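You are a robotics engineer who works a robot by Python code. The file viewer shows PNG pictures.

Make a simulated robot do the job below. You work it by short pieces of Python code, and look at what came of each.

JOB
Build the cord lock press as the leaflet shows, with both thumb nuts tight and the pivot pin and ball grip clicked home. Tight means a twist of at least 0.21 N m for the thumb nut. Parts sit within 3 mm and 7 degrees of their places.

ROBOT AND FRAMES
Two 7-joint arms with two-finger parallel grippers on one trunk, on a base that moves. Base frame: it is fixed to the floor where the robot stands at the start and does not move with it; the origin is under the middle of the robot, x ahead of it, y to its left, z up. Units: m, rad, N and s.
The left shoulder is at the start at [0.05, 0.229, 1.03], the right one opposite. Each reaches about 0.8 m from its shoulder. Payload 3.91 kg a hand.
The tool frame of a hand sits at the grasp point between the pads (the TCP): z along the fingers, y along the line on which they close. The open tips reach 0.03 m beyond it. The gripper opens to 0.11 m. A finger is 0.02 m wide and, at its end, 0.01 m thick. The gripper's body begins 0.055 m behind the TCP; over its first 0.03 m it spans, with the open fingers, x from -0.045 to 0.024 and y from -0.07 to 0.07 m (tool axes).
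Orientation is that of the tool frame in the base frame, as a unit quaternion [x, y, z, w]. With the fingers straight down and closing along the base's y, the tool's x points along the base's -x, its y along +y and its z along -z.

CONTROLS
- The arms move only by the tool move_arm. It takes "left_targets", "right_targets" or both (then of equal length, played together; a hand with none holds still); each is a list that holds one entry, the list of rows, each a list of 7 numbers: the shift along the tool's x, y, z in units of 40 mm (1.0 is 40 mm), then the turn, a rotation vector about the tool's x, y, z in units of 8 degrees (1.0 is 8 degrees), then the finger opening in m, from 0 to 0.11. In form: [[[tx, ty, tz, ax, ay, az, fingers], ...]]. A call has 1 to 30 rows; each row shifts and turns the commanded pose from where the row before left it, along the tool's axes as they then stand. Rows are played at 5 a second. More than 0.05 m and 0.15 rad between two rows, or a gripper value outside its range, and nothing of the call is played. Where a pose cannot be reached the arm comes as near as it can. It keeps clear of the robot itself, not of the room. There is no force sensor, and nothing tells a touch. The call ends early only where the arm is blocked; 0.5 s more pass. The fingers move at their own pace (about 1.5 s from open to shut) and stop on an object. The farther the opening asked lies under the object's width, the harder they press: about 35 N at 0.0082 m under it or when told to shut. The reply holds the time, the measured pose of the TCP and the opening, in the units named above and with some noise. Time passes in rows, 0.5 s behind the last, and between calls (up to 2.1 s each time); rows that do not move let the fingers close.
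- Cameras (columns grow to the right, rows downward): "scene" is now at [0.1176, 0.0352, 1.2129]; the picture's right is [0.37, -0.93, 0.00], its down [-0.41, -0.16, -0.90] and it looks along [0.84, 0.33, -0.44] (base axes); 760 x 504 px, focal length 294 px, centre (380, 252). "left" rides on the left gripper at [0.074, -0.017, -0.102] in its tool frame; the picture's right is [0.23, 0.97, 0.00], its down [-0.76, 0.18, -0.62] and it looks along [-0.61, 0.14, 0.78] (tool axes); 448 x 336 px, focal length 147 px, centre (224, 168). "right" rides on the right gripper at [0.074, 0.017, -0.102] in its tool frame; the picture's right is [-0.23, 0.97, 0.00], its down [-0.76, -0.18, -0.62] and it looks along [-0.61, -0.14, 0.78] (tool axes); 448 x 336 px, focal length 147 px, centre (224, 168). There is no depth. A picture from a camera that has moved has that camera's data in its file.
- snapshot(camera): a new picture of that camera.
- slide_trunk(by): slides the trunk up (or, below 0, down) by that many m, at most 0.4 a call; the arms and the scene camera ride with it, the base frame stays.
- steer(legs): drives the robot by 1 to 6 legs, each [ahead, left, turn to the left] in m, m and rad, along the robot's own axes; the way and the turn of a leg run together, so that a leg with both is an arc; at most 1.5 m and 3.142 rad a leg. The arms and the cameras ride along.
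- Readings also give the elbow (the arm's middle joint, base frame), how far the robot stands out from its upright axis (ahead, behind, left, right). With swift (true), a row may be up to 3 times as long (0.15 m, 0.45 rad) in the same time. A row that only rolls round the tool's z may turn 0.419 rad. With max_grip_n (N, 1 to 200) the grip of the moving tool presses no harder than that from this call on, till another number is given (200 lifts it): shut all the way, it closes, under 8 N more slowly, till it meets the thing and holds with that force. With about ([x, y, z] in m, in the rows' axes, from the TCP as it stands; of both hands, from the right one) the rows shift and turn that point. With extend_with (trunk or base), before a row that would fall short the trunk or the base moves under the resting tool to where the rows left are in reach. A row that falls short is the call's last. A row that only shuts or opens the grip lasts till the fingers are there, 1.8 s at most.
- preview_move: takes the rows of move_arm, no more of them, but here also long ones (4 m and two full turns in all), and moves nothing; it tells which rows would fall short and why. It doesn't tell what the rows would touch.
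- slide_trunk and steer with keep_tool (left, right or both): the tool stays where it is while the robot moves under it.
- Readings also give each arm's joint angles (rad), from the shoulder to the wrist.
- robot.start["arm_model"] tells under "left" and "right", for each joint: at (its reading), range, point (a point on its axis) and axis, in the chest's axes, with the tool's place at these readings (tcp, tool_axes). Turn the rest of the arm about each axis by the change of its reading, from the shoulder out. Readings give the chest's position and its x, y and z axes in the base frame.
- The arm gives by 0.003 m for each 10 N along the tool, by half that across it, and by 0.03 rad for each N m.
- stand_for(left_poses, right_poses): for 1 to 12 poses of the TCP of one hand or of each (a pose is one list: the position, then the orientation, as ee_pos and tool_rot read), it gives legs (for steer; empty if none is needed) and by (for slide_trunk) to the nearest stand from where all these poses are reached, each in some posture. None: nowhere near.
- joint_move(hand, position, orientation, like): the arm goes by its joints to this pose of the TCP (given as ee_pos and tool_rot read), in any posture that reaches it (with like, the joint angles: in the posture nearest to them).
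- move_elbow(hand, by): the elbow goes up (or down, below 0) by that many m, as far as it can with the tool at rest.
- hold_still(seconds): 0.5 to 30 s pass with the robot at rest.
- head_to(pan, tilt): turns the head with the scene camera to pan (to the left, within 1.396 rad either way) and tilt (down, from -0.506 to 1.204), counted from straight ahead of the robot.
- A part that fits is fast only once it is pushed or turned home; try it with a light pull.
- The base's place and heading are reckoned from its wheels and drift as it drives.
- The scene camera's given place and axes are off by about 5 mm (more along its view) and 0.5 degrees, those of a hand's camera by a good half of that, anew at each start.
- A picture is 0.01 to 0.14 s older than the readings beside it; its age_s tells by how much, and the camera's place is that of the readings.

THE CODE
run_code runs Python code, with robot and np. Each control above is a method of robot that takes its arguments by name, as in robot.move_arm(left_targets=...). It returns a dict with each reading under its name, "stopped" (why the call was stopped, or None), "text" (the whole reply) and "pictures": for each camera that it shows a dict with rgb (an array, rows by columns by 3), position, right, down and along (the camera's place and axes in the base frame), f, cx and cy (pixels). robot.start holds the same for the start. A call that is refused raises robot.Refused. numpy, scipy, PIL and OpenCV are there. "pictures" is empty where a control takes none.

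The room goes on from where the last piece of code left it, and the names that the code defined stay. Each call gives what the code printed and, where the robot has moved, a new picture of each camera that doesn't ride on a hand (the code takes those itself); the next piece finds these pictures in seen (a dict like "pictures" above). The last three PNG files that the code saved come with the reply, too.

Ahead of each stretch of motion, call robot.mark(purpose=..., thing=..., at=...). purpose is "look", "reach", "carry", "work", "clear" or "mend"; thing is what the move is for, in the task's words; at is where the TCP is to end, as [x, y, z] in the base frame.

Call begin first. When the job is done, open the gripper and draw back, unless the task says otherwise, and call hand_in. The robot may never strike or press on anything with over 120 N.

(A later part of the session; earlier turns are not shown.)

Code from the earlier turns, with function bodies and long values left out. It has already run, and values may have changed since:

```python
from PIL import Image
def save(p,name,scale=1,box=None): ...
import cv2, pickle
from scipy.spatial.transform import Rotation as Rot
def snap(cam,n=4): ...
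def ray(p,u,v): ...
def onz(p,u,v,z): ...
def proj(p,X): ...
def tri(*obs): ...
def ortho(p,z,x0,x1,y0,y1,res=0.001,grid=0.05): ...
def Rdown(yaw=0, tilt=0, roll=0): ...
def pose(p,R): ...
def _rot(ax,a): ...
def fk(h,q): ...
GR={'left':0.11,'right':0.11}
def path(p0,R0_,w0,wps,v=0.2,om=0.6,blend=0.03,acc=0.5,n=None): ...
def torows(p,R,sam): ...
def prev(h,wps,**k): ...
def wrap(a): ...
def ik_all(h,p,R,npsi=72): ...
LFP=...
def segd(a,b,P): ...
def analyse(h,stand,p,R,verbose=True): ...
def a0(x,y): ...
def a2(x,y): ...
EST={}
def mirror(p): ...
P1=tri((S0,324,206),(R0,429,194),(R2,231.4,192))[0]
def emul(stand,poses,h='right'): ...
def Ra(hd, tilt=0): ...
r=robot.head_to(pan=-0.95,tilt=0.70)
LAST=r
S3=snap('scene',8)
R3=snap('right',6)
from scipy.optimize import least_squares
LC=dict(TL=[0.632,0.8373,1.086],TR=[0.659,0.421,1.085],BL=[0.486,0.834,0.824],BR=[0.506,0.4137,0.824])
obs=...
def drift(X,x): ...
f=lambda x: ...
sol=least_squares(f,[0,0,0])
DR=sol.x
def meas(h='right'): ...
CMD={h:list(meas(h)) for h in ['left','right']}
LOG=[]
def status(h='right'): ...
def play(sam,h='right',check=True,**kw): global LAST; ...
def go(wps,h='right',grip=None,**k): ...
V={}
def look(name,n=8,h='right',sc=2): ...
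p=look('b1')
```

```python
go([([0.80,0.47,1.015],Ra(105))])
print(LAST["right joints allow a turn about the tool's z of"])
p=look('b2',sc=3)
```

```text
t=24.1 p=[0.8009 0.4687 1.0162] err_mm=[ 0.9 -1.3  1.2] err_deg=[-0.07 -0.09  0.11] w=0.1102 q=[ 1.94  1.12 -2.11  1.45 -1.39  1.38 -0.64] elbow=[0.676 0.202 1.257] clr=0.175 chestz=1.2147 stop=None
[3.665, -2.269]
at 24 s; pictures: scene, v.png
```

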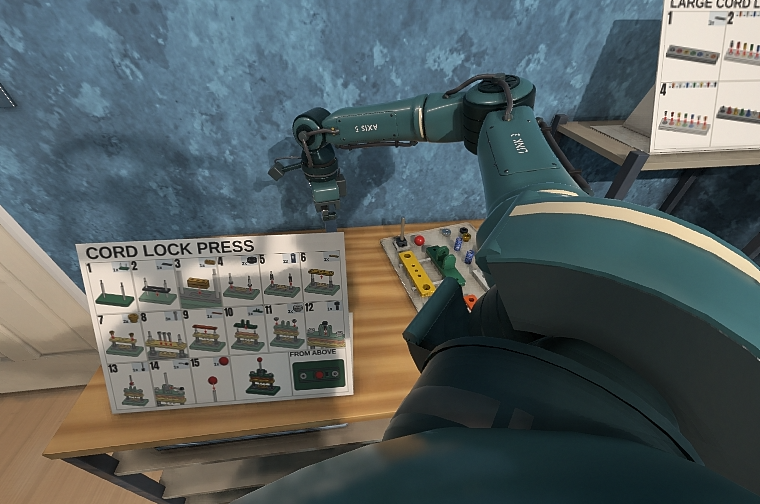

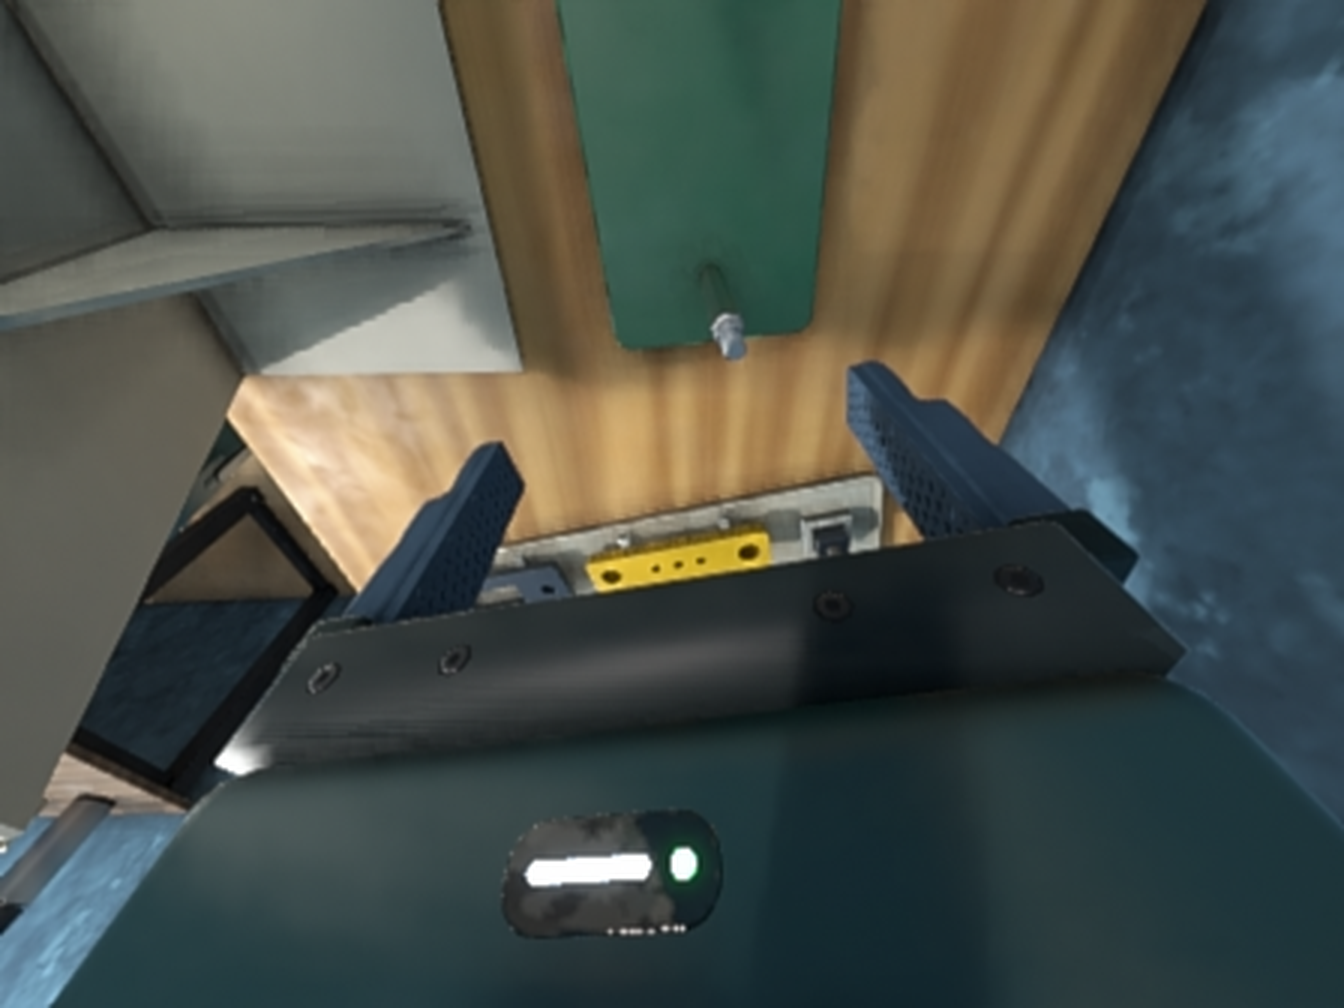

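```python
go([([0.83,0.20,1.0],Ra(35))])
p=look('t1',sc=3)
```

```text
t=26.9 p=[0.8318 0.2003 1.0021] err_mm=[1.8 0.3 2.1] err_deg=[-0.07 -0.14  0.17] w=0.1102 q=[ 2.15  1.83 -2.06  1.55 -1.72  1.64  0.06] elbow=[0.585 0.03  1.176] clr=0.303 chestz=1.2152 stop=None
at 27 s; pictures: scene, v.png
```

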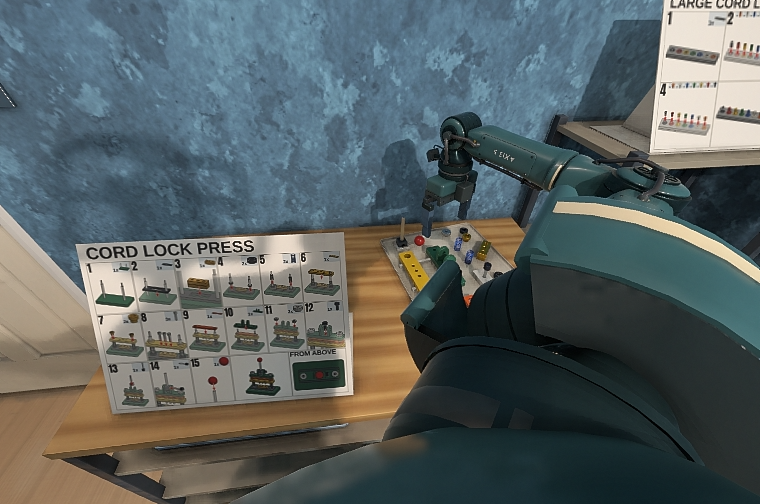

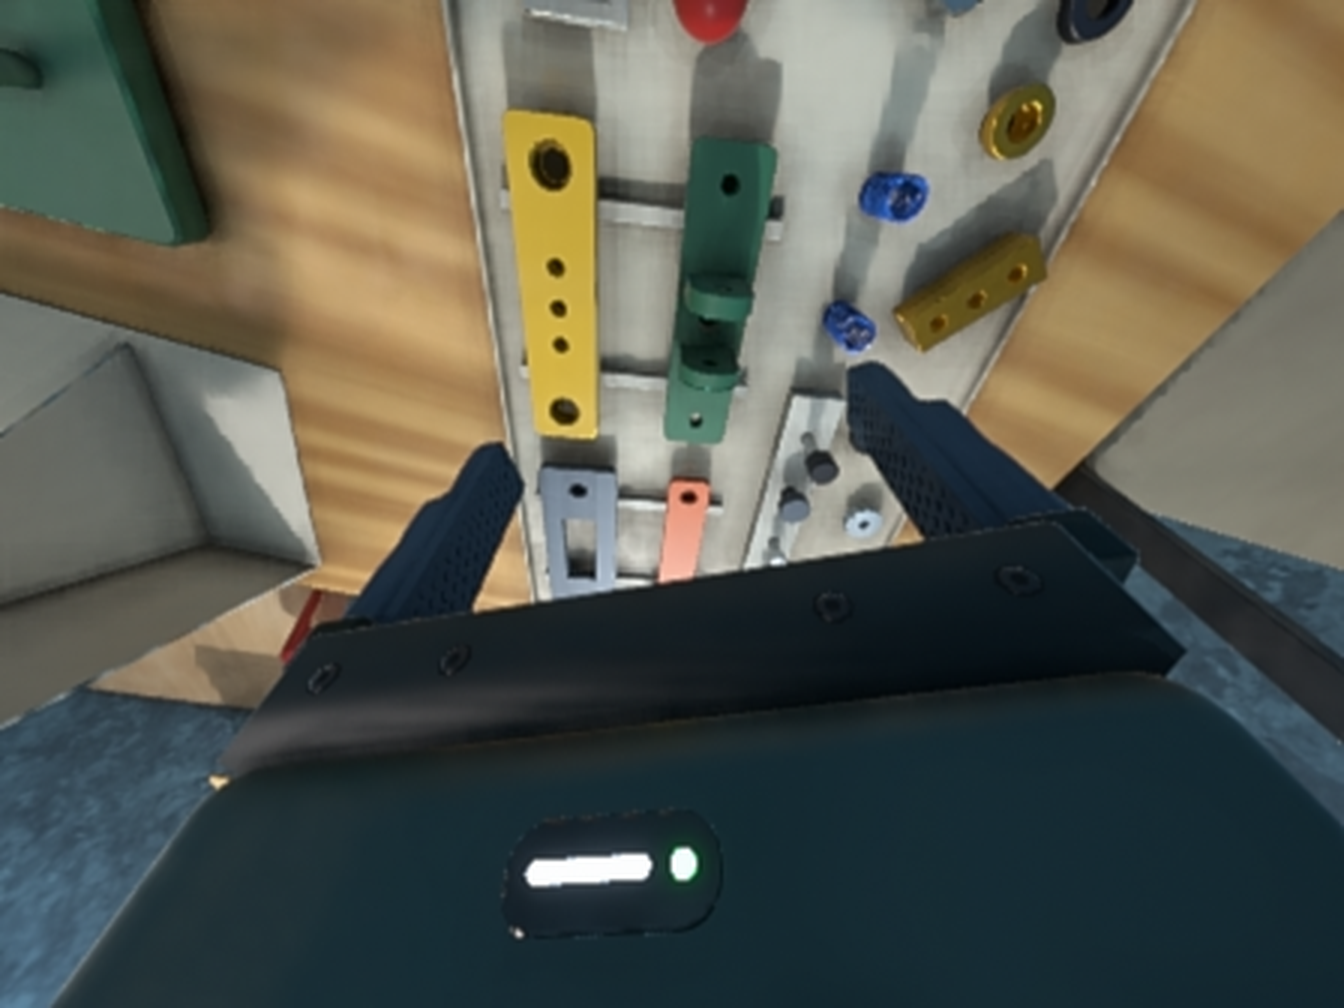

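```python
go([([0.66,0.2,0.96],Ra(18),0.09),([0.6335,0.1995,0.915],Ra(16.7),0.078)])
p=look('d1',sc=3)
```

```text
t=29.0 p=[0.6341 0.1984 0.918 ] err_mm=[ 0.6 -1.1  3. ] err_deg=[-0.19 -0.26  0.21] w=0.0778 q=[ 1.91  2.31 -2.13  2.29 -1.95  1.5   0.69] elbow=[ 0.453 -0.041  1.137] clr=0.232 chestz=1.2117 stop=None
at 29 s; pictures: scene, v.png
```

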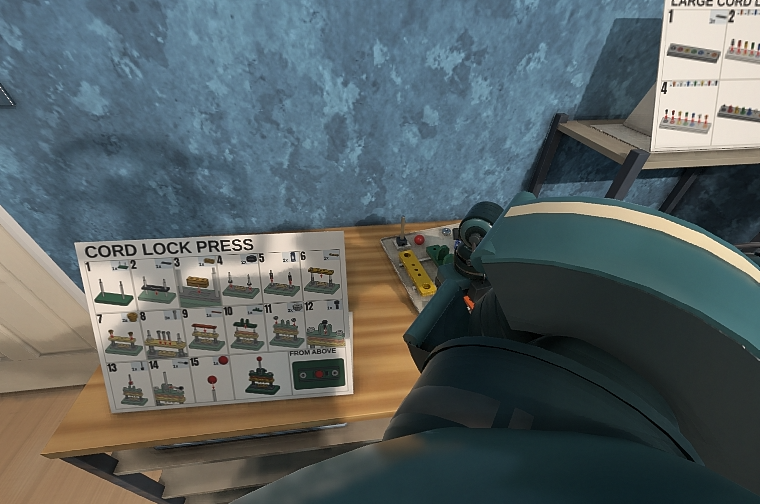

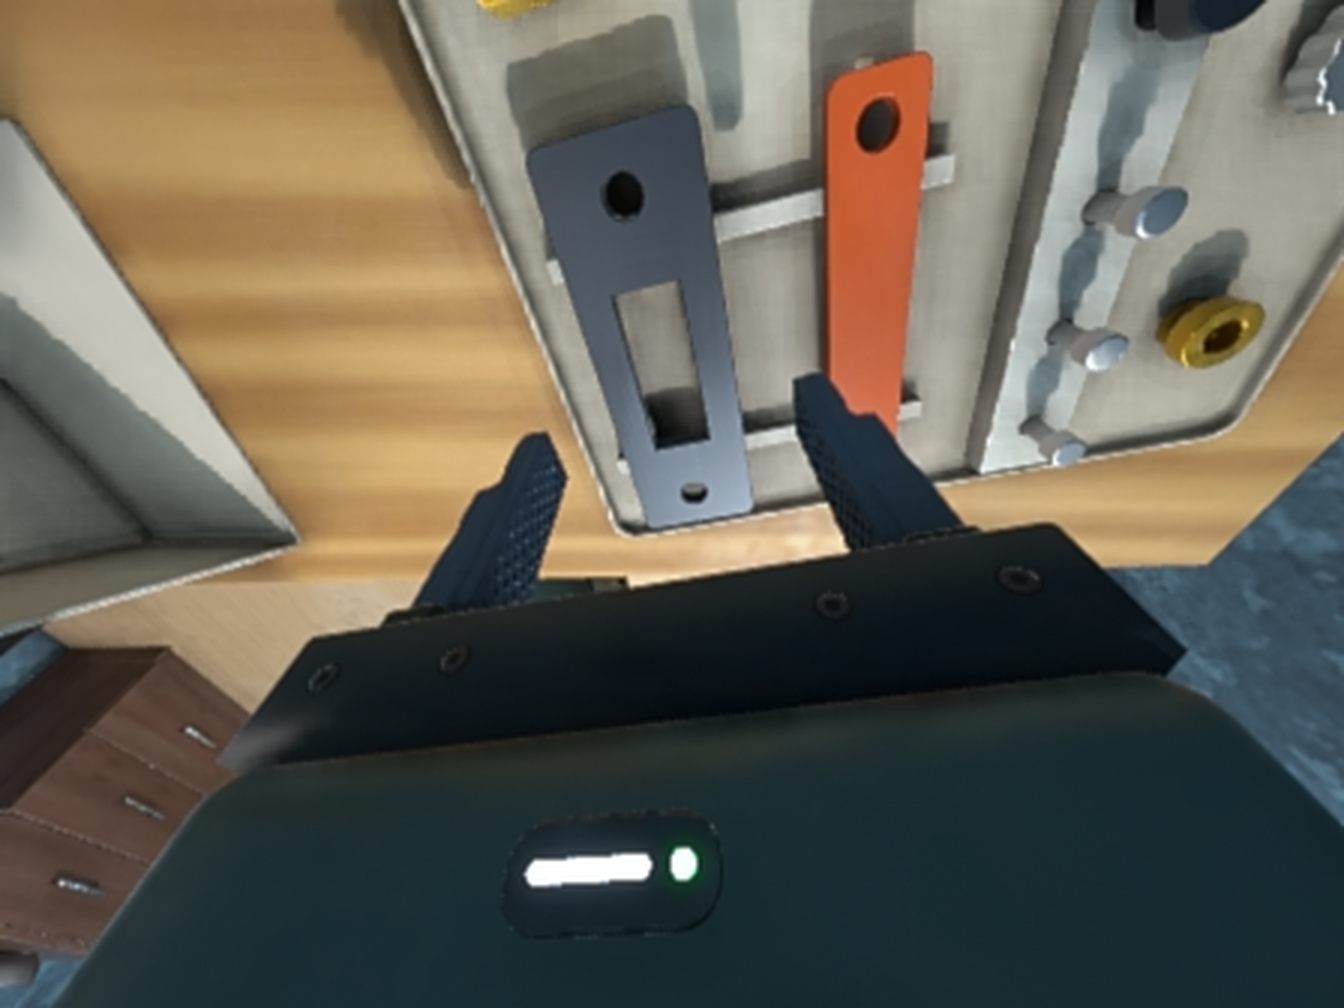

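```python
from scipy.ndimage import map_coordinates, gaussian_filter1d
p2=snap('right',1);print(p2['position'],V['d1']['position'],p2['along'],V['d1']['along'])
HE=np.zeros(6)  # hand-eye correction in camera axes: shift (m), turn (rad)
def cal(p,he=None):
    he=HE if he is None else he
    q=dict(p);M=np.c_[p['right'],p['down'],p['along']];M=Rot.from_matrix(M).as_matrix()
    q['position']=p['position']+M@he[:3];M=M@Rot.from_rotvec(he[3:6]).as_matrix()
    q['right'],q['down'],q['along']=M.T;return q
def samp(p,uv,ch=None):
    im=p['rgb'];return np.stack([map_coordinates(im[...,c],[uv[...,1]-.5,uv[...,0]-.5],order=3 if False else 1,mode='nearest') for c in range(3)],-1)
def basis(n):
    n=np.array(n,float);n/=np.linalg.norm(n);a=np.array([1.,0,0]) if abs(n[0])<0.9 else np.array([0,1.,0]);a=a-n*(a@n);a/=np.linalg.norm(a);return a,np.cross(n,a)
def circ(X,r,n=(0,0,1),N=48):
    a,b=basis(n);t=np.linspace(0,2*np.pi,N+1);return np.array(X)+r*(np.cos(t)[:,None]*a+np.sin(t)[:,None]*b)
def fitc(p,X,r,n=(0,0,1),win=None,fixr=False,arc=None,sign=0,it=3):
    """fit a circle's edge in the plane through X; returns centre, radius, rms"""
    a,b=basis(n);X=np.array(X,float);t=np.linspace(0,2*np.pi,48,endpoint=False)
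    if arc is not None: t=np.radians(np.linspace(arc[0],arc[1],36))
    win=win or 0.45*r
    for k in range(it):
        D=np.cos(t)[:,None]*a+np.sin(t)[:,None]*b;rs=np.linspace(r-win,r+win,41)
        I=samp(p,proj(p,X+D[:,None,:]*rs[None,:,None]));G=gaussian_filter1d(I,2.5,axis=1,order=1,mode='nearest')
        g=np.linalg.norm(G,axis=2) if sign==0 else np.maximum(sign*G.sum(2),0)
        g=g**3;m=g.max(1,keepdims=True)+1e-9;gg=np.maximum(g-0.3*m,0)+1e-12;re=(gg*rs).sum(1)/gg.sum(1);w=np.minimum(m[:,0]/np.median(m),1)**(1/3)
        P=np.c_[np.cos(t),np.sin(t)]*re[:,None]
        f=lambda x:w*(np.linalg.norm(P-x[:2],axis=1)-(r if fixr else x[2]))*1000
        s=least_squares(f,[0,0,r],loss='soft_l1',f_scale=0.2,x_scale=1e-3);X=X+s.x[0]*a+s.x[1]*b
        if not fixr: r=s.x[2]
        win*=0.8
    return X,r,np.sqrt(np.mean(s.fun**2))
def tile(p,uv,half=20,sc=8,curves=(),txt='',gam=1.0):
    u0,v0=int(round(uv[0]-half)),int(round(uv[1]-half));n=2*half*sc
    U,W=np.meshgrid(u0+(np.arange(n)+.5)/sc-.5,v0+(np.arange(n)+.5)/sc-.5)
    im=np.clip(cv2.remap(p['rgb'].astype(np.float32),U.astype(np.float32),W.astype(np.float32),cv2.INTER_LANCZOS4),0,255)
    im=np.ascontiguousarray((255*(im/255)**gam).astype(np.uint8))
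    cols=[(255,0,255),(0,255,255),(0,255,0),(255,255,0),(255,128,0)]
    for i,c in enumerate(curves):
        q=(proj(p,np.atleast_2d(c))-[u0,v0])*sc-.5
        if len(q)==1: cv2.drawMarker(im,tuple(int(round(x)) for x in q[0]),cols[i%5],cv2.MARKER_CROSS,9,1)
        else: cv2.polylines(im,[np.round(q*16).astype(np.int32)],False,cols[i%5],1,cv2.LINE_AA,4)
    cv2.putText(im,'%s (%d,%d)x%d'%(txt,u0,v0,sc),(2,12),0,0.42,(255,255,255),1);return im
def sheet(ts,name='m.png',nc=5):
    h=max(t.shape[0] for t in ts);w=max(t.shape[1] for t in ts);nc=min(nc,len(ts));nr=-(-len(ts)//nc);im=np.zeros((nr*h,nc*w,3),np.uint8)
    for i,t in enumerate(ts): im[i//nc*h:i//nc*h+t.shape[0],i%nc*w:i%nc*w+t.shape[1]]=t
    Image.fromarray(im).save(name)
ZR=dict(darkN=(0.84,0.005),darkF=(0.84,0.005),orN=(0.838,0.006),orF=(0.838,0.006),yelN=(0.844,0.008),yelF=(0.844,0.008),y1=(0.844,0.004),y2=(0.844,0.004),y3=(0.844,0.004),grN=(0.844,0.004),grF=(0.844,0.004))
O0={'b1':(2,dict(darkN=(20,135),darkF=(160,233),orN=(6,192),orF=(139,272),yelN=(216,270),y1=(251,295),y2=(262,304),y3=(273,311),grN=(192,307))),
'b2':(3,dict(yelN=(611,577),yelF=(748,552),y1=(656,568),y2=(678,565),y3=(701,561),darkF=(548,589))),
't1':(3,dict(yelF=(550,164),y3=(556,267),y2=(558,308),y1=(561,344),yelN=(565,411),darkF=(578,490),orF=(688,497),grF=(730,184),grN=(696,420))),
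'd1':(3,dict(darkF=(623,195),darkN=(694,492),orF=(877,125)))}
OB=[];ts=[]
for vn,(sc,d) in O0.items():
    p=V[vn]
    for k,uv in d.items():
        X=onz(p,uv[0]/sc,uv[1]/sc,ZR[k][0]);X,r_,e=fitc(p,X,ZR[k][1],win=0.003,fixr=False);u=proj(p,X);OB.append((vn,k,u));print(vn,k,X.round(4),round(r_*1000,2),round(e,2))
        ts.append(tile(p,u,12,8,[circ(X,r_)],vn+k))
sheet(ts,nc=7)
```

```text
[0.7088 0.203  1.0228] [0.7088 0.203  1.0228] [-0.6174 -0.0453 -0.7853] [-0.6174 -0.0453 -0.7853]
b1 darkN [0.5692 0.1742 0.84  ] 6.28 0.59
b1 darkF [0.6901 0.2101 0.84  ] 5.81 0.37
b1 orN [0.5908 0.0936 0.838 ] 5.66 0.59
b1 orF [0.7141 0.1299 0.838 ] 5.77 0.41
b1 yelN [0.7528 0.2343 0.844 ] 8.95 0.29
b1 y1 [0.794  0.2467 0.844 ] 3.73 0.39
b1 y2 [0.8138 0.2521 0.844 ] 3.76 0.38
b1 y3 [0.8318 0.2587 0.844 ] 3.45 0.36
b1 grN [0.7785 0.1528 0.844 ] 3.78 0.29
b2 yelN [0.7522 0.2372 0.844 ] 8.76 0.28
b2 yelF [0.8739 0.2728 0.844 ] 9.24 0.29
b2 y1 [0.7929 0.2484 0.844 ] 3.9 0.26
b2 y2 [0.8134 0.2561 0.844 ] 3.89 0.26
b2 y3 [0.8325 0.261  0.844 ] 4.06 0.2
b2 darkF [0.69   0.2121 0.84  ] 6.0 0.39
t1 yelF [0.8756 0.2799 0.844 ] 9.64 0.32
t1 y3 [0.8341 0.2677 0.844 ] 4.41 0.2
t1 y2 [0.8142 0.2616 0.844 ] 4.49 0.23
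t1 y1 [0.7945 0.2558 0.844 ] 4.27 0.2
t1 yelN [0.7526 0.2436 0.844 ] 9.6 0.27
t1 darkF [0.6898 0.2187 0.84  ] 6.09 0.22
t1 orF [0.7138 0.138  0.838 ] 6.15 0.22
t1 grF [0.9013 0.1975 0.844 ] 4.18 0.18
t1 grN [0.7779 0.1605 0.844 ] 3.58 0.59
d1 darkF [0.6976 0.2174 0.84  ] 6.36 0.39
d1 darkN [0.5732 0.1814 0.84  ] 6.99 0.21
d1 orF [0.721  0.1366 0.838 ] 6.85 0.11
at 29 s; pictures: m.png
```

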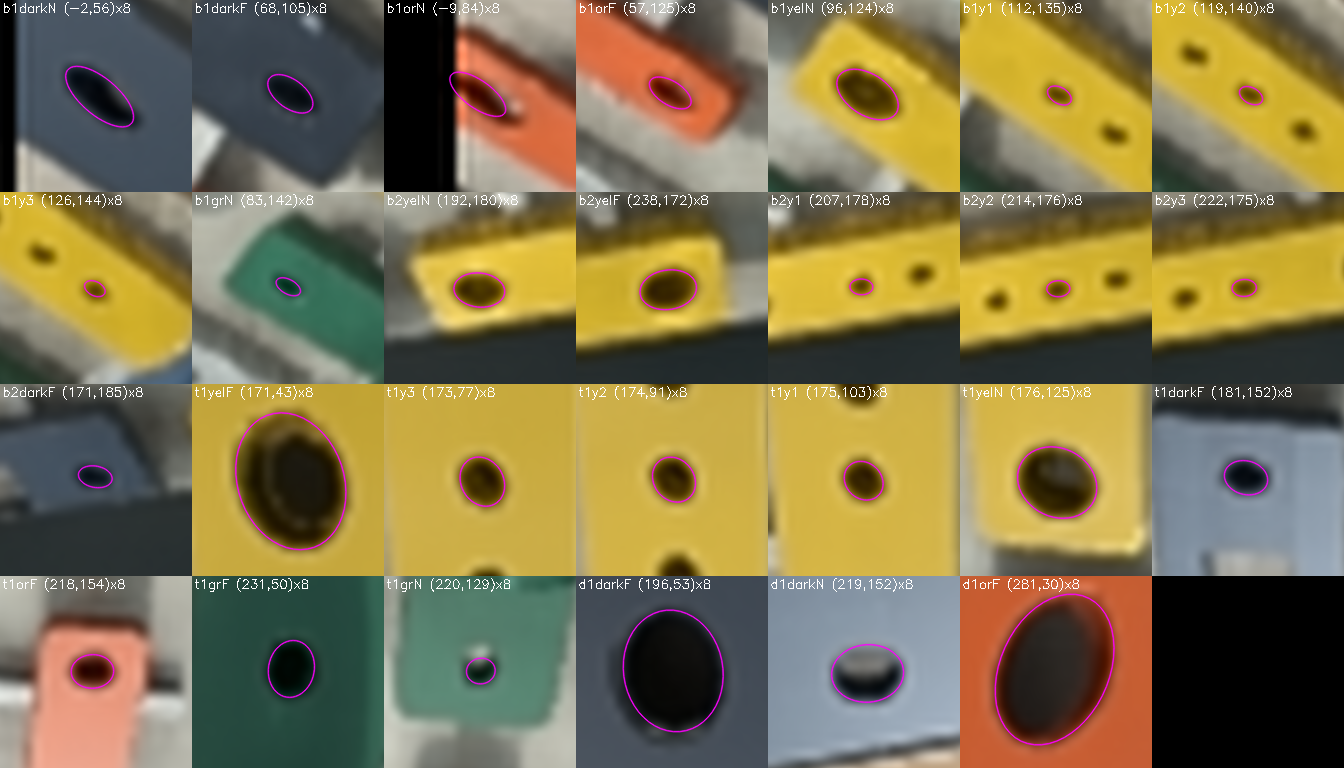

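```python
def T2W(p,X): return p['tp']+p['tR'].apply(np.array(X,float))
def W2T(p,X): return p['tR'].inv().apply(np.array(X,float)-p['tp'])
def fingers(p):
    w=p['w']/2;c=[]
    for s in (1,-1):
        c.append(T2W(p,[[-0.01,s*w,-0.03],[-0.01,s*w,0.03],[0.01,s*w,0.03],[0.01,s*w,-0.03],[0.01,s*w,0.03],[0.01,s*(w+0.01),0.03],[0.01,s*(w+0.01),0.0]]))
    return c
ts=[]
for vn in ['b2','d1']:
    p=V[vn]
    for s in (1,-1): ts.append(tile(p,proj(p,T2W(p,[0.005,s*(p['w']/2+0.003),0.015])),25,9,fingers(p),vn,0.7))
ts.append(tile(V['b2'],(241,104),22,10,[],'b2'));ts.append(tile(V['b1'],(204,134),22,10,[],'b1'));ts.append(tile(V['b1'],(262,102),22,10,[],'b1'));ts.append(tile(V['t1'],(22,22),22,10,[],'t1'))
sheet(ts,nc=4)
```

```text
at 29 s; pictures: m.png
```

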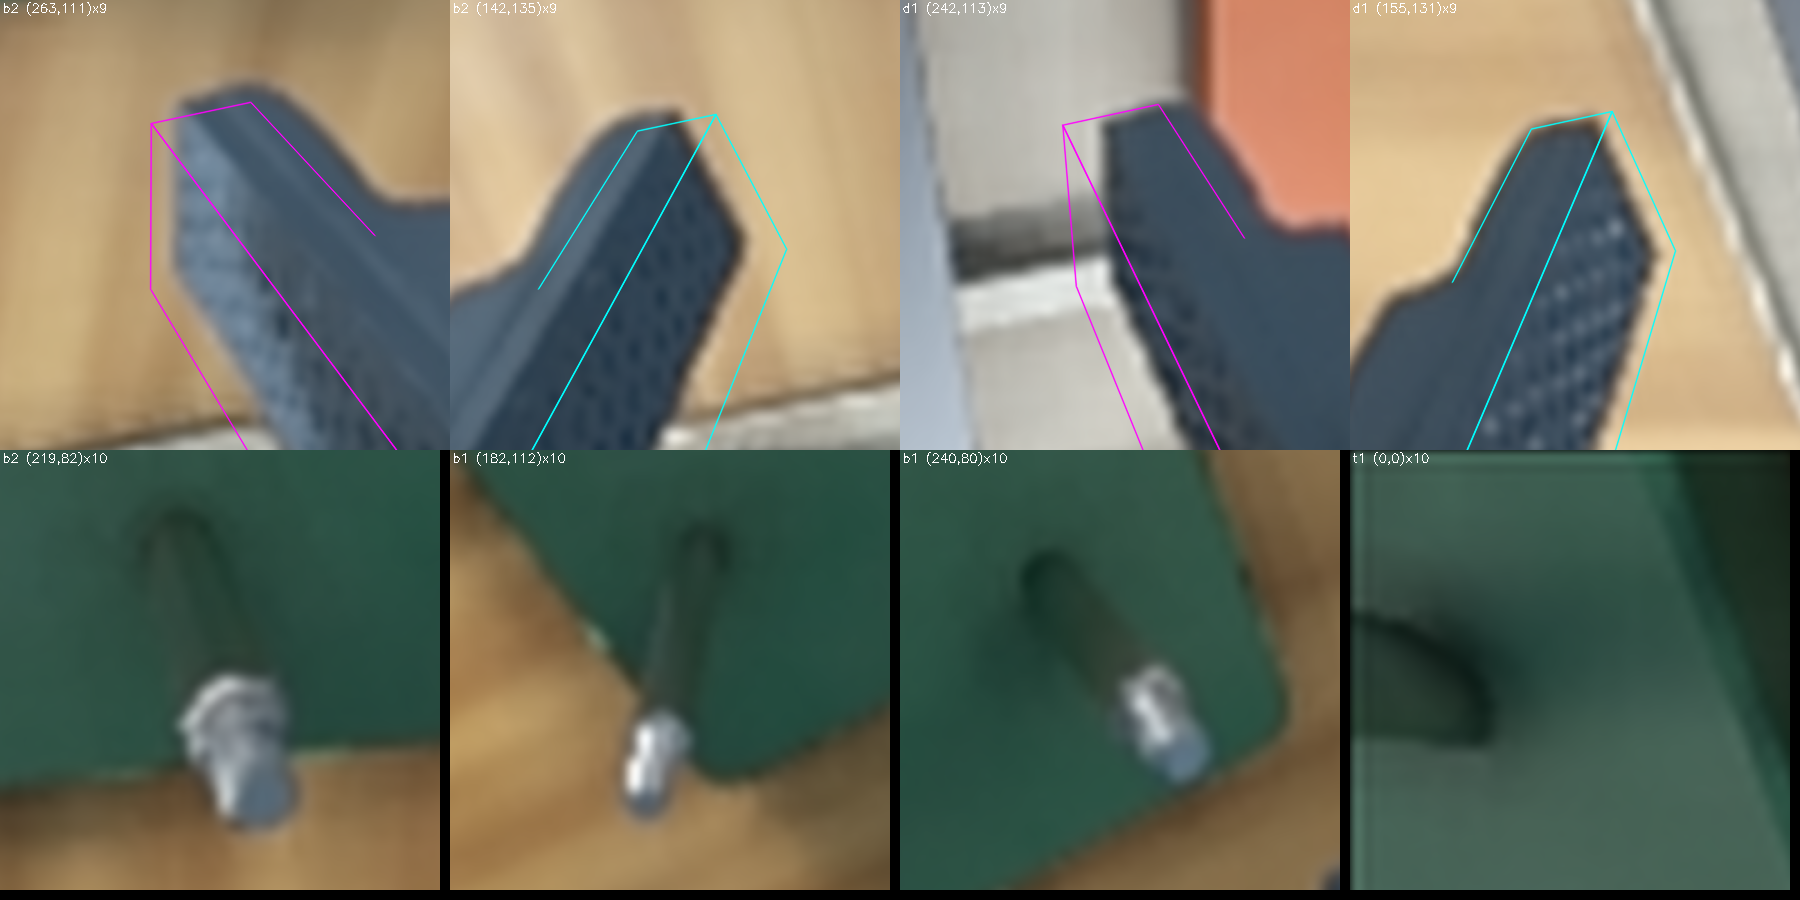

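```python
for vn,p in V.items():
    M=np.c_[p['right'],p['down'],p['along']]
    print(vn,(W2T(p,p['position'])*1000).round(2),np.degrees((p['tR'].inv()*Rot.from_matrix(M)).as_rotvec()).round(2),'| vs cmd',(p['cR'].inv().apply(p['position']-p['cp'])*1000).round(2),np.degrees((p['cR'].inv()*Rot.from_matrix(M)).as_rotvec()).round(2))
for h in ['left','right']:
    p=robot.start['pictures'][h];R=Rot.from_quat(robot.start[h+'_tool_rot']);print(h,R.inv().apply(p['position']-robot.start[h+'_ee_pos'])*1000, np.degrees((R.inv()*Rot.from_matrix(np.c_[p['right'],p['down'],p['along']])).as_rotvec()).round(2))
for e in LOG:
    d=e[3];p,R,_,_=fk('right',np.array(d['right_joint angles']));Rc=np.array(d['chest axes']).T;P=np.array(d['chest position'])+Rc@p
    print(((P-e[1])*1000).round(1),((np.array(d['right_ee_pos'])-e[1])*1000).round(1),np.degrees((Rot.from_matrix(Rc@R)*e[2].inv()).as_rotvec()).round(2),d['chest position'],d['chest axes'],d['robot x, y, heading'])
print(LAST['text'])
```

```text
b1 [  73.47   16.77 -103.66] [-27.62 -34.46  98.74] | vs cmd [  72.58   14.82 -105.2 ] [-27.54 -34.34  98.63]
b2 [  74.51   16.67 -103.2 ] [-27.29 -34.63  98.7 ] | vs cmd [  73.21   16.93 -104.3 ] [-27.44 -34.6   98.6 ]
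t1 [  73.34   16.85 -104.66] [-27.51 -34.52  98.71] | vs cmd [  74.9    17.17 -106.9 ] [-27.58 -34.29  98.62]
d1 [  73.16   17.8  -104.47] [-27.48 -34.4   98.83] | vs cmd [  73.13   18.29 -107.8 ] [-27.54 -33.98  98.75]
left [  74.86405024  -18.04976405 -101.9       ] [-32.51 -25.72  73.67]
right [  73.69405241   16.8        -103.04759405] [-27.29 -34.5   98.72]
[ 0.2 -1.6  0.7] [ 0.4 -1.9  1.4] [ 0.07 -0.06  0.18] [0.1573, 0.348, 1.2125] [[0.6026, 0.798, 0.0001], [-0.798, 0.6026, 0.0001], [0.0, -0.0001, 1.0]] [0.158, 0.3507, 0.922]
[ 0.7 -0.8  1. ] [ 0.9 -1.3  1.2] [ 0.   -0.01  0.08] [0.1575, 0.3486, 1.2147] [[0.6026, 0.798, 0.0], [-0.798, 0.6026, 0.0], [0.0, 0.0, 1.0]] [0.158, 0.3508, 0.922]
[ 1.9 -0.1  1.6] [1.8 0.3 2.1] [-0.18 -0.09  0.12] [0.1575, 0.3486, 1.2152] [[0.6026, 0.798, 0.0], [-0.798, 0.6026, 0.0], [0.0, 0.0, 1.0]] [0.158, 0.3508, 0.922]
[ 1.5 -2.   2.7] [ 0.6 -1.1  3. ] [-0.34 -0.43  0.24] [0.1572, 0.3483, 1.2117] [[0.6026, 0.798, 0.0], [-0.798, 0.6026, 0.0], [0.0, 0.0, 1.0]] [0.158, 0.3508, 0.922]
clock: 29.0
left_ee_pos: [0.1258, 0.8792, 1.333]
left_tool_rot: [-0.446, 0.895, 0.0, 0.0]
left_width: 0.11
left_joint angles: [-0.269, 2.402, 0.604, 1.438, 2.356, -1.815, 0.344]
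left_elbow: [-0.1045, 0.7109, 1.4341]
right_ee_pos: [0.6341, 0.1984, 0.918]
right_tool_rot: [0.989, 0.147, 0.002, 0.002]
right_width: 0.0778
right_joint angles: [1.906, 2.309, -2.129, 2.292, -1.95, 1.497, 0.689]
right_elbow: [0.4528, -0.0407, 1.1367]
right joints allow a turn about the tool's z of: [2.443, -3.84]
trunk travel left (down, up): [-0.434, 0.069]
robot x, y, heading: [0.158, 0.3508, 0.922]
stands out: [0.449, 0.295, 0.501, 0.554]
chest position: [0.1572, 0.3483, 1.2117]
chest axes: [[0.6026, 0.798, 0.0], [-0.798, 0.6026, 0.0], [0.0, 0.0, 1.0]]
head pan, tilt: [-0.948, 0.702]
at 29 s; pictures: none, as the robot has not moved
```

```python
MR=Rot.from_rotvec(np.radians([-27.47,-34.5,98.73]));MP=np.array([0.0738,0.017,-0.1025])
def toolpose(p):
    R=Rot.from_matrix(np.c_[p['right'],p['down'],p['along']])*MR.inv();return p['position']-R.apply(MP),R
for p in V.values(): p['tp'],p['tR']=toolpose(p)
OB=[o for o in OB if (o[0],o[1]) not in [('b1','orN'),('t1','grN'),('b1','darkN')]]
OB+=[('b2','P1',np.array([219+262/10,82+(793-450)/10])),('b1','P1',np.array([182+(646-450)/10,112+(803-450)/10])),('b1','P2',np.array([240+(1183-900)/10,80+(757-450)/10]))]
FO=[('b2',1,1,(282.8,122.4)),('b2',1,-1,(282.3,140.4)),('b2',-1,1,(167.4,147.1)),('b2',-1,-1,(174.7,161.7)),('d1',1,1,(264.4,126.9)),('d1',1,-1,(265.3,144.1)),('d1',-1,1,(182.2,144.3)),('d1',-1,-1,(188.9,159.0))]
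PT={}
def bundle(OB,FO=FO,sp=0.0003,sr=0.0006,verbose=True,extra=None):
    global HE
    cnt={}
    for o in OB: cnt.setdefault(o[1],[]).append(o)
    ks=[k for k in cnt if len(cnt[k])>1];vs=sorted({o[0] for o in OB if o[1] in ks})
    X0=np.array([tri(*[(cal(V[o[0]]),*o[2]) for o in cnt[k]])[0] for k in ks])
    def f(x):
        he=x[:6];fg=x[6:9];dv=x[9:9+6*len(vs)].reshape(-1,6);X=x[9+6*len(vs):].reshape(-1,3);res=[he[:3]/0.003,he[3:]/0.005,[(fg[0]-0.01)/0.001,(fg[1]-0.001)/0.002,(fg[2]-0.03)/0.001],(dv[:,:3]/sp).ravel(),(dv[:,3:]/sr).ravel()]
        C={v:cal(V[v],he+dv[i]) for i,v in enumerate(vs)}
        for v,s,t,uv in FO:
            p=V[v];res.append((proj(cal(p,he),T2W(p,[t*fg[0],s*(p['w']/2+fg[1]),fg[2]]))-uv)/0.5)
        for v,k,uv in OB:
            if k in ks: res.append((proj(C[v],X[ks.index(k)])-uv)/0.2)
        if extra: res.append(extra(dict(zip(ks,X))))
        return np.concatenate(res)
    s=least_squares(f,np.r_[HE,0.01,0.001,0.03,np.zeros(6*len(vs)),X0.ravel()],x_scale=1e-3,loss='soft_l1',f_scale=2)
    HE=s.x[:6].copy();cov=np.linalg.inv(s.jac.T@s.jac);sd=np.sqrt(np.diag(cov));X=s.x[9+6*len(vs):].reshape(-1,3);SD=sd[9+6*len(vs):].reshape(-1,3)
    print('HE',(HE*1000).round(2),'+-',(sd[:6]*1000).round(2),'fing',(s.x[6:9]*1000).round(2),'rms',np.sqrt(np.mean(s.fun**2)).round(2))
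    dv=s.x[9:9+6*len(vs)].reshape(-1,6)
    for i,k in enumerate(ks):
        PT[k]=X[i]
        if verbose: print(k,X[i].round(4),(SD[i]*1000).round(1),[(o[0],*np.round(proj(cal(V[o[0]],HE+dv[vs.index(o[0])]),X[i])-o[2],1).tolist()) for o in cnt[k]])
    if verbose: print({v:(dv[i]*1000).round(1).tolist() for i,v in enumerate(vs)})
    return s
s=bundle(OB)
print(np.linalg.norm(PT['yelN']-PT['yelF']),np.linalg.norm(PT['y1']-PT['y3']))
print(onz(cal(V['d1']),*[o for o in OB if o[1]=='darkN'][0][2],PT['darkF'][2]),onz(cal(V['b1']),*OB[-1][2],PT['P1'][2]))
```

```text
HE [-0.11  1.37  5.61  5.69  2.66 -1.86] +- [0.37 0.73 1.33 2.42 1.9  1.88] fing [ 9.15  1.26 29.72] rms 0.6
darkF [0.6941 0.2168 0.8428] [0.5 0.4 1.7] [('b1', 0.1, 0.2), ('b2', -0.1, 0.1), ('t1', 0.2, -0.2), ('d1', -0.1, 0.1)]
orF [0.7171 0.1387 0.8405] [0.6 0.6 1.8] [('b1', -0.1, -0.1), ('t1', 0.0, -0.1), ('d1', -0.0, -0.0)]
yelN [0.7547 0.2415 0.8469] [0.5 0.5 1.7] [('b1', -0.1, -0.1), ('b2', -0.0, 0.2), ('t1', -0.0, -0.2)]
y1 [0.7949 0.2534 0.8469] [0.5 0.5 1.7] [('b1', -0.2, -0.1), ('b2', 0.2, -0.1), ('t1', -0.0, -0.0)]
y2 [0.8141 0.2592 0.8465] [0.5 0.5 1.7] [('b1', -0.0, -0.2), ('b2', -0.1, 0.2), ('t1', -0.0, -0.2)]
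y3 [0.833  0.2652 0.8464] [0.5 0.5 1.7] [('b1', 0.2, 0.2), ('b2', 0.0, -0.1), ('t1', 0.0, 0.2)]
yelF [0.8736 0.2771 0.8471] [0.5 0.6 1.7] [('b2', 0.2, -0.0), ('t1', -0.0, 0.1)]
P1 [0.8214 0.489  0.9647] [0.6 0.8 2.1] [('b2', -0.0, 0.1), ('b1', 0.2, -0.1)]
{'b1': [0.1, -0.2, -0.1, 0.3, -0.2, 0.2], 'b2': [0.1, 0.5, -0.0, -0.5, 0.2, -0.1], 'd1': [-0.2, 0.2, 0.1, -0.1, -0.1, -0.1], 't1': [0.1, -0.4, 0.1, 0.4, 0.2, 0.1]}
0.1240827379024338 0.03983557204483306
[0.57495593 0.18148123 0.84276418] [0.80480355 0.61097845 0.96472464]
at 29 s; pictures: none, as the robot has not moved
```

```python
def rect(p,C,hd,lx,ly,res=0.0002,grid=0.01,txt='',gam=1.0,curves=(),n=None):
    """rectified view of the horizontal plane through C; picture right = heading hd, up = hd+90"""
    a=np.array([np.cos(np.radians(hd)),np.sin(np.radians(hd)),0]);b=np.array([-a[1],a[0],0])
    if n is not None: a,b=n
    xs=np.arange(-lx+res/2,lx,res);ys=np.arange(ly-res/2,-ly,-res);Xg,Yg=np.meshgrid(xs,ys)
    uv=proj(p,np.array(C)+Xg[...,None]*a+Yg[...,None]*b).astype(np.float32)
    im=np.clip(cv2.remap(p['rgb'].astype(np.float32),uv[...,0]-.5,uv[...,1]-.5,cv2.INTER_CUBIC),0,255);im=np.ascontiguousarray((255*(im/255)**gam).astype(np.uint8))
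    for x in np.arange(-int(lx/grid)*grid,lx,grid):
        c=int(round((x+lx)/res-.5));cv2.putText(im,'%d'%round(x*1000),(c-8,im.shape[0]-3),0,0.35,(255,255,0),1)
        for y in np.arange(-int(ly/grid)*grid,ly,grid):
            r_=int(round((ly-y)/res-.5));cv2.drawMarker(im,(c,r_),(255,255,0),cv2.MARKER_CROSS,5 if abs(x)+abs(y)>1e-6 else 13,1)
    for y in np.arange(-int(ly/grid)*grid,ly,grid): cv2.putText(im,'%d'%round(y*1000),(1,int((ly-y)/res)+4),0,0.35,(255,255,0),1)
    cols=[(255,0,255),(0,255,255),(0,255,0),(255,128,0)]
    o=p['position'];nn=np.cross(a,b)
    for i,c in enumerate(curves):
        c=np.atleast_2d(c);d=c-o;c=o+d*(((C-o)@nn)/(d@nn))[:,None]-C
        q=np.c_[(c@a+lx)/res-.5,(ly-c@b)/res-.5];cv2.polylines(im,[np.round(q*16).astype(np.int32)],False,cols[i%4],1,cv2.LINE_AA,4)
    cv2.putText(im,txt,(30,14),0,0.5,(255,255,255),1);return im
def hdg(d): return np.degrees(np.arctan2(d[1],d[0]))
def U(hd): return np.array([np.cos(np.radians(hd)),np.sin(np.radians(hd)),0])
dN=np.array([0.57496,0.18148,0.8428]);DC=(dN+PT['darkF'])/2;print(DC,hdg(PT['darkF']-dN),hdg(PT['yelF']-PT['yelN']))
TH=16.6
sheet([rect(cal(V['d1']),DC,TH,0.1,0.04,0.00015,txt='d1',gam=0.7),rect(cal(V['b1']),DC,TH,0.1,0.04,0.00015,txt='b1',gam=0.7)],nc=1)
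P2=np.array([0.8048,0.611,0.9647]);BC=(PT['P1']+P2)/2;BH=hdg(P2-PT['P1'])
sheet([rect(cal(V[v]),np.r_[BC[:2],0.845],BH,0.125,0.08,0.0004,0.02,txt=v) for v in ['b1','b2','t1']],'m2.png',nc=2)
```

```text
[0.63454953 0.19915327 0.84278209] 16.519490960013844 16.68957241562025
at 29 s; pictures: m.png, m2.png
```

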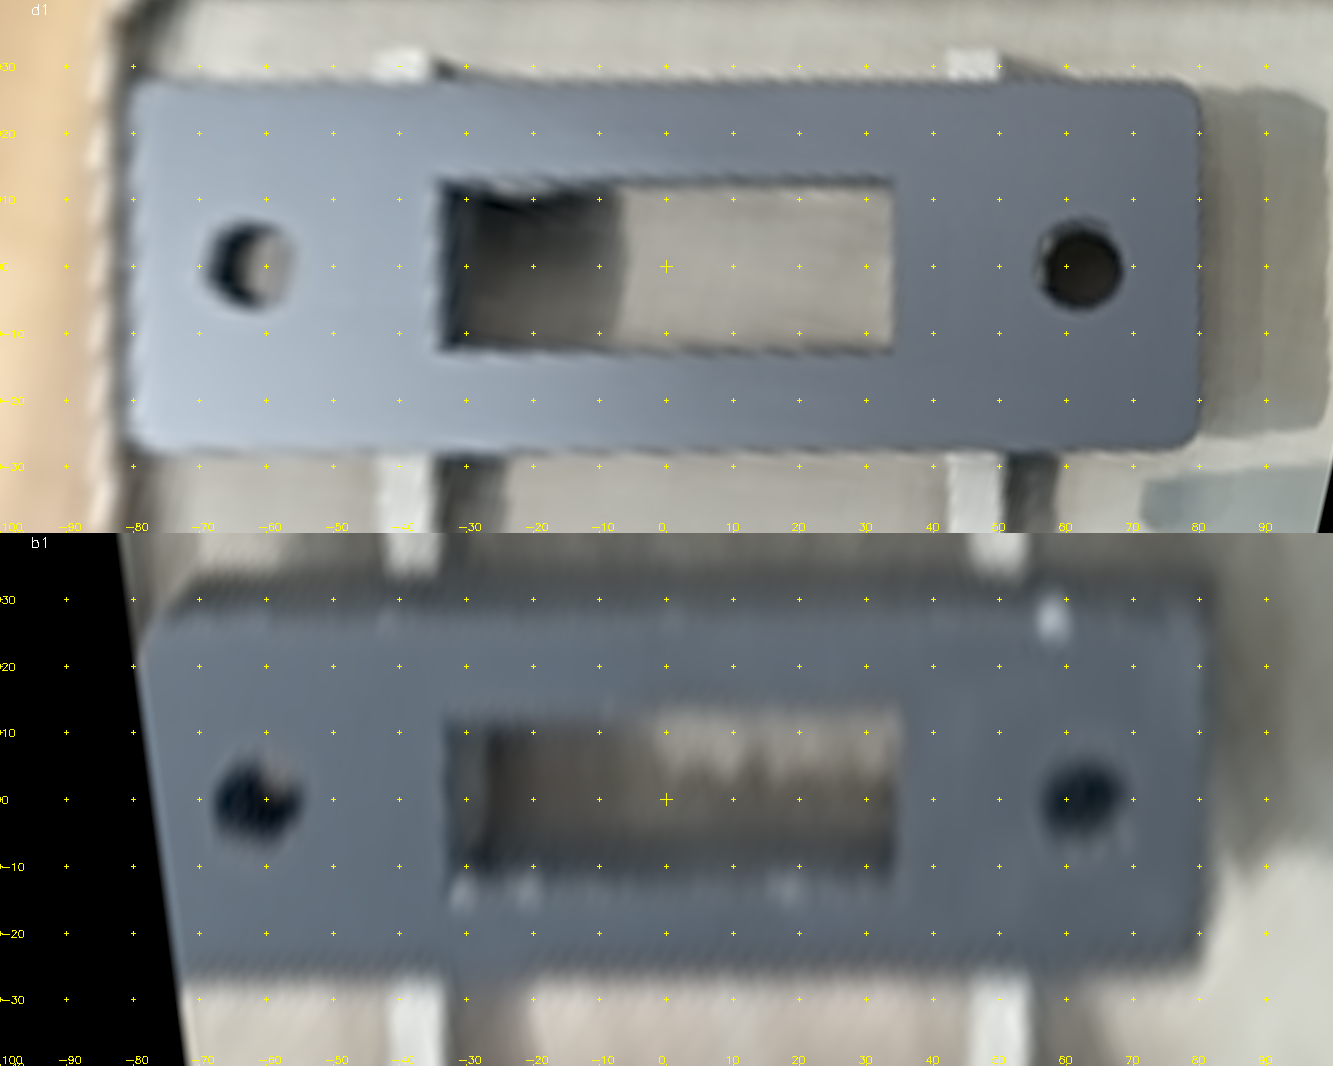

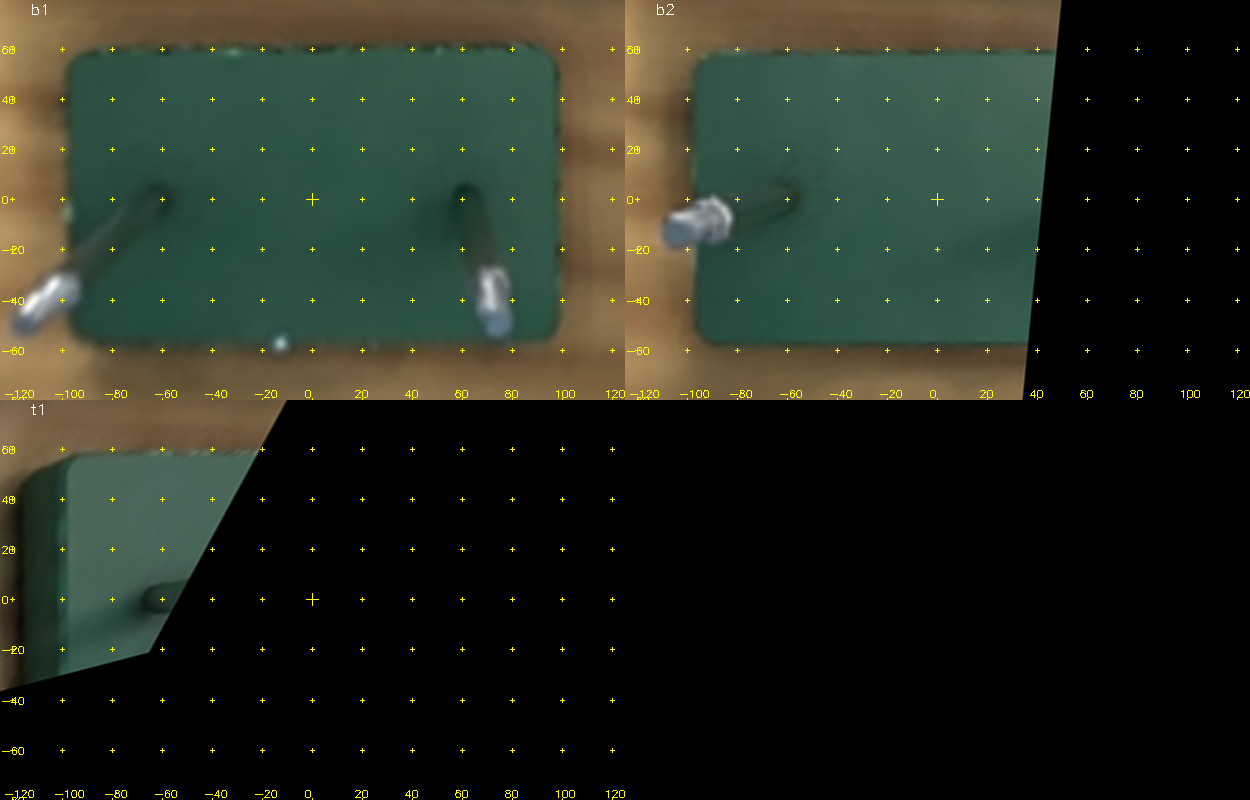

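```python
ERR=[np.zeros(3),Rot.identity()]
def look(name,n=8,h='right',sc=2):
    p=snap(h,n);p['tp'],p['tR']=toolpose(p);p['cp'],p['cR']=CMD[h][0].copy(),CMD[h][1];p['w']=LAST[h+'_width'];p['ee']=meas(h);V[name]=p
    ERR[0]=p['tp']-p['cp'];ERR[1]=p['tR']*p['cR'].inv()
    print(name,'tool',p['tp'].round(4),'hd %.2f'%hdg(p['tR'].apply([1,0,0])),'z',p['tR'].apply([0,0,1]).round(4),'ERR',(ERR[0]*1000).round(1),np.degrees(ERR[1].as_rotvec()).round(2),'cam-ee',((p['tp']-p['ee'][0])*1000).round(1))
    if sc: save(p,'v.png',sc,(0,0,448,230))
    return cal(p)
def C(p,R,w=None,v=None):
    """waypoint corrected for the standing error seen at the last look"""
    x=(np.array(p,float)-ERR[0],ERR[1].inv()*R,w);return x+(v,) if v else x
p=look('d1b',sc=0)
go([C([DC[0],DC[1],0.895],Ra(16.55),0.066),C([DC[0],DC[1],0.8675],Ra(16.55),0.066,0.05)],v=0.1)
p=look('d2',sc=3)
```

```text
d1b tool [0.6338 0.1974 0.9199] hd 16.85 z [ 0.0058 -0.0048 -1.    ] ERR [ 0.3 -2.1  4.9] [-0.27 -0.33  0.15] cam-ee [-0.3 -1.   1.9]
t=30.5 p=[0.6357 0.2017 0.8637] err_mm=[1.5 0.4 1.1] err_deg=[-0.18 -0.2   0.04] w=0.0657 q=[ 1.94  2.26 -2.34  2.19 -2.05  1.34  0.72] elbow=[ 0.466 -0.031  1.134] clr=0.225 chestz=1.2120 stop=None
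d2 tool [0.6354 0.2005 0.864 ] hd 16.35 z [-0.0018  0.0015 -1.    ] ERR [ 1.2 -0.8  1.4] [-0.19 -0.23 -0.05] cam-ee [-0.3 -1.2  0.3]
at 30 s; pictures: scene, v.png
```

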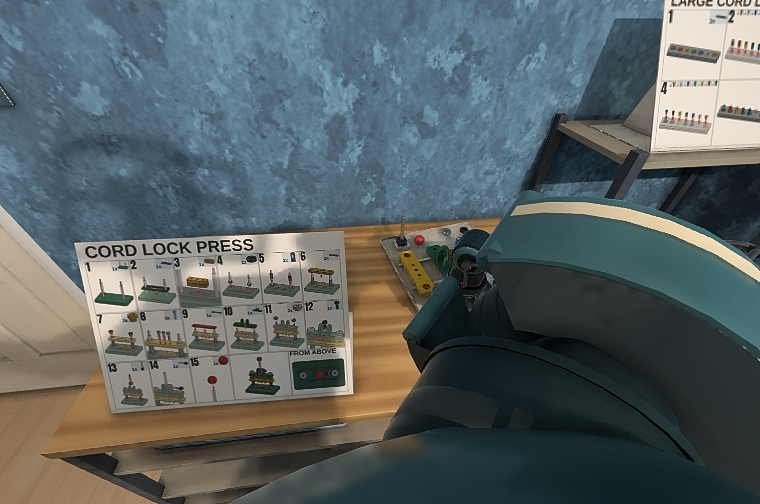

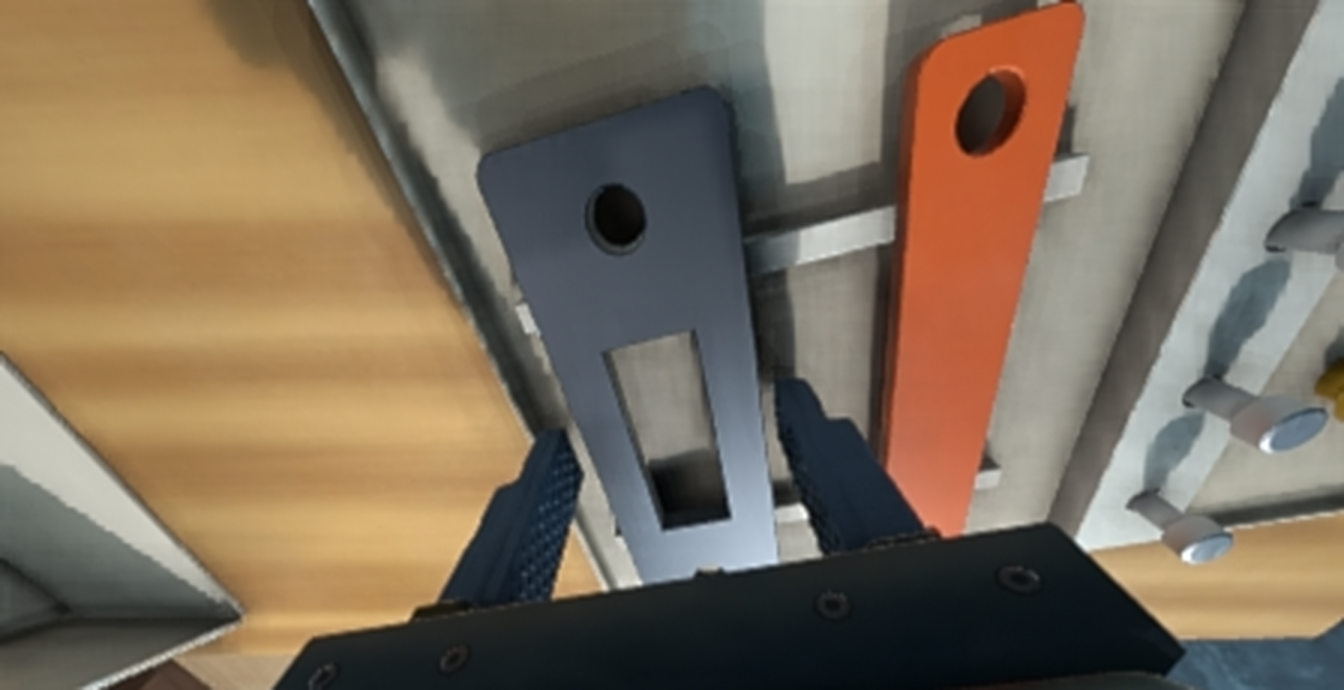

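```python
def edgefit(p,segs,x0,build,win=0.002,it=3,prior=None):
    """segs(x)-> list of (points Nx3, normals Nx3); find strongest edge along the normals, then fit x"""
    x=np.array(x0,float)
    for k in range(it):
        P,N=build(x);s=np.linspace(-win,win,33)
        I=samp(p,proj(p,P[:,None,:]+N[:,None,:]*s[None,:,None]));g=np.linalg.norm(gaussian_filter1d(I,2.0,axis=1,order=1,mode='nearest'),axis=2)**3
        m=g.max(1,keepdims=True)+1e-9;gg=np.maximum(g-0.3*m,0)+1e-12;se=(gg*s).sum(1)/gg.sum(1);w=np.minimum(m[:,0]/np.median(m),1)**(1/3)
        uv=proj(p,P+N*se[:,None]);T=np.cross(N,segs);tt=proj(p,P+T*1e-4)-proj(p,P);tt/=np.linalg.norm(tt,axis=1)[:,None];nn=np.c_[-tt[:,1],tt[:,0]]
        f=lambda y:np.r_[w*((proj(p,build(y)[0])-uv)*nn).sum(1),prior(y) if prior else []]
        sol=least_squares(f,x,loss='soft_l1',f_scale=0.2,x_scale=1e-3);x=sol.x;win*=0.8
    return x,np.sqrt(np.mean(sol.fun**2))
def line(a,b,n,N=12): return np.linspace(a,b,N),np.tile(n,(N,1)).astype(float)
def ring(c,r,N=20,arc=(0,360)):
    t=np.radians(np.linspace(*arc,N,endpoint=False));D=np.c_[np.cos(t),np.sin(t),0*t];return np.array(c)+r*D,D
def platefit(p,items,C0,hd,fixz=None,win=0.002,tilt=False):
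    Pm=np.vstack([i[0] for i in items]);Nm=np.vstack([i[1] for i in items])
    def build(x):
        R=Rot.from_rotvec([x[4],x[5],0])*Rot.from_euler('z',x[3]);return x[:3]+R.apply(Pm),R.apply(Nm)
    pr=lambda x:np.r_[(x[2]-fixz)/1e-5 if fixz else 0,x[4:6]/(0.05 if tilt else 1e-5)]
    x,e=edgefit(p,np.array([0,0,1.]),np.r_[C0,np.radians(hd),0,0],build,win,prior=pr)
    return x[:3],np.degrees(x[3]),np.degrees(x[4:6]),e,build(x)[0]
def darkitems(xmin=-0.07,L=0.08,W=0.0275):
    return [line([xmin,W,0],[0.07,W,0],[0,1,0],20),line([xmin,-W,0],[0.07,-W,0],[0,-1,0],20),line([L,-0.02,0],[L,0.02,0],[1,0,0]),ring([0.062,0,0],0.006),line([0.034,-0.01,0],[0.034,0.01,0],[1,0,0],8),line([-0.034,-0.01,0],[-0.034,0.01,0],[1,0,0],8)]
for vn in ['d1','d2']:
    p=cal(V[vn]);c,h,t,e,pts=platefit(p,darkitems(-0.05),DC,16.55);print(vn,c.round(4),round(h,2),e,'in tool',(W2T(p,c)*1000).round(1))
sheet([rect(cal(V['d2']),c,h,0.1,0.055,0.00015,txt='d2',gam=0.7)])
```

```text
d1 [0.6348 0.1991 0.8447] 16.45 0.3831250037771813 in tool [ 1.1 -1.9 75.2]
d2 [0.6348 0.1992 0.8427] 16.14 0.5632614100910955 in tool [-0.9  1.1 21.3]
at 30 s; pictures: m.png
```

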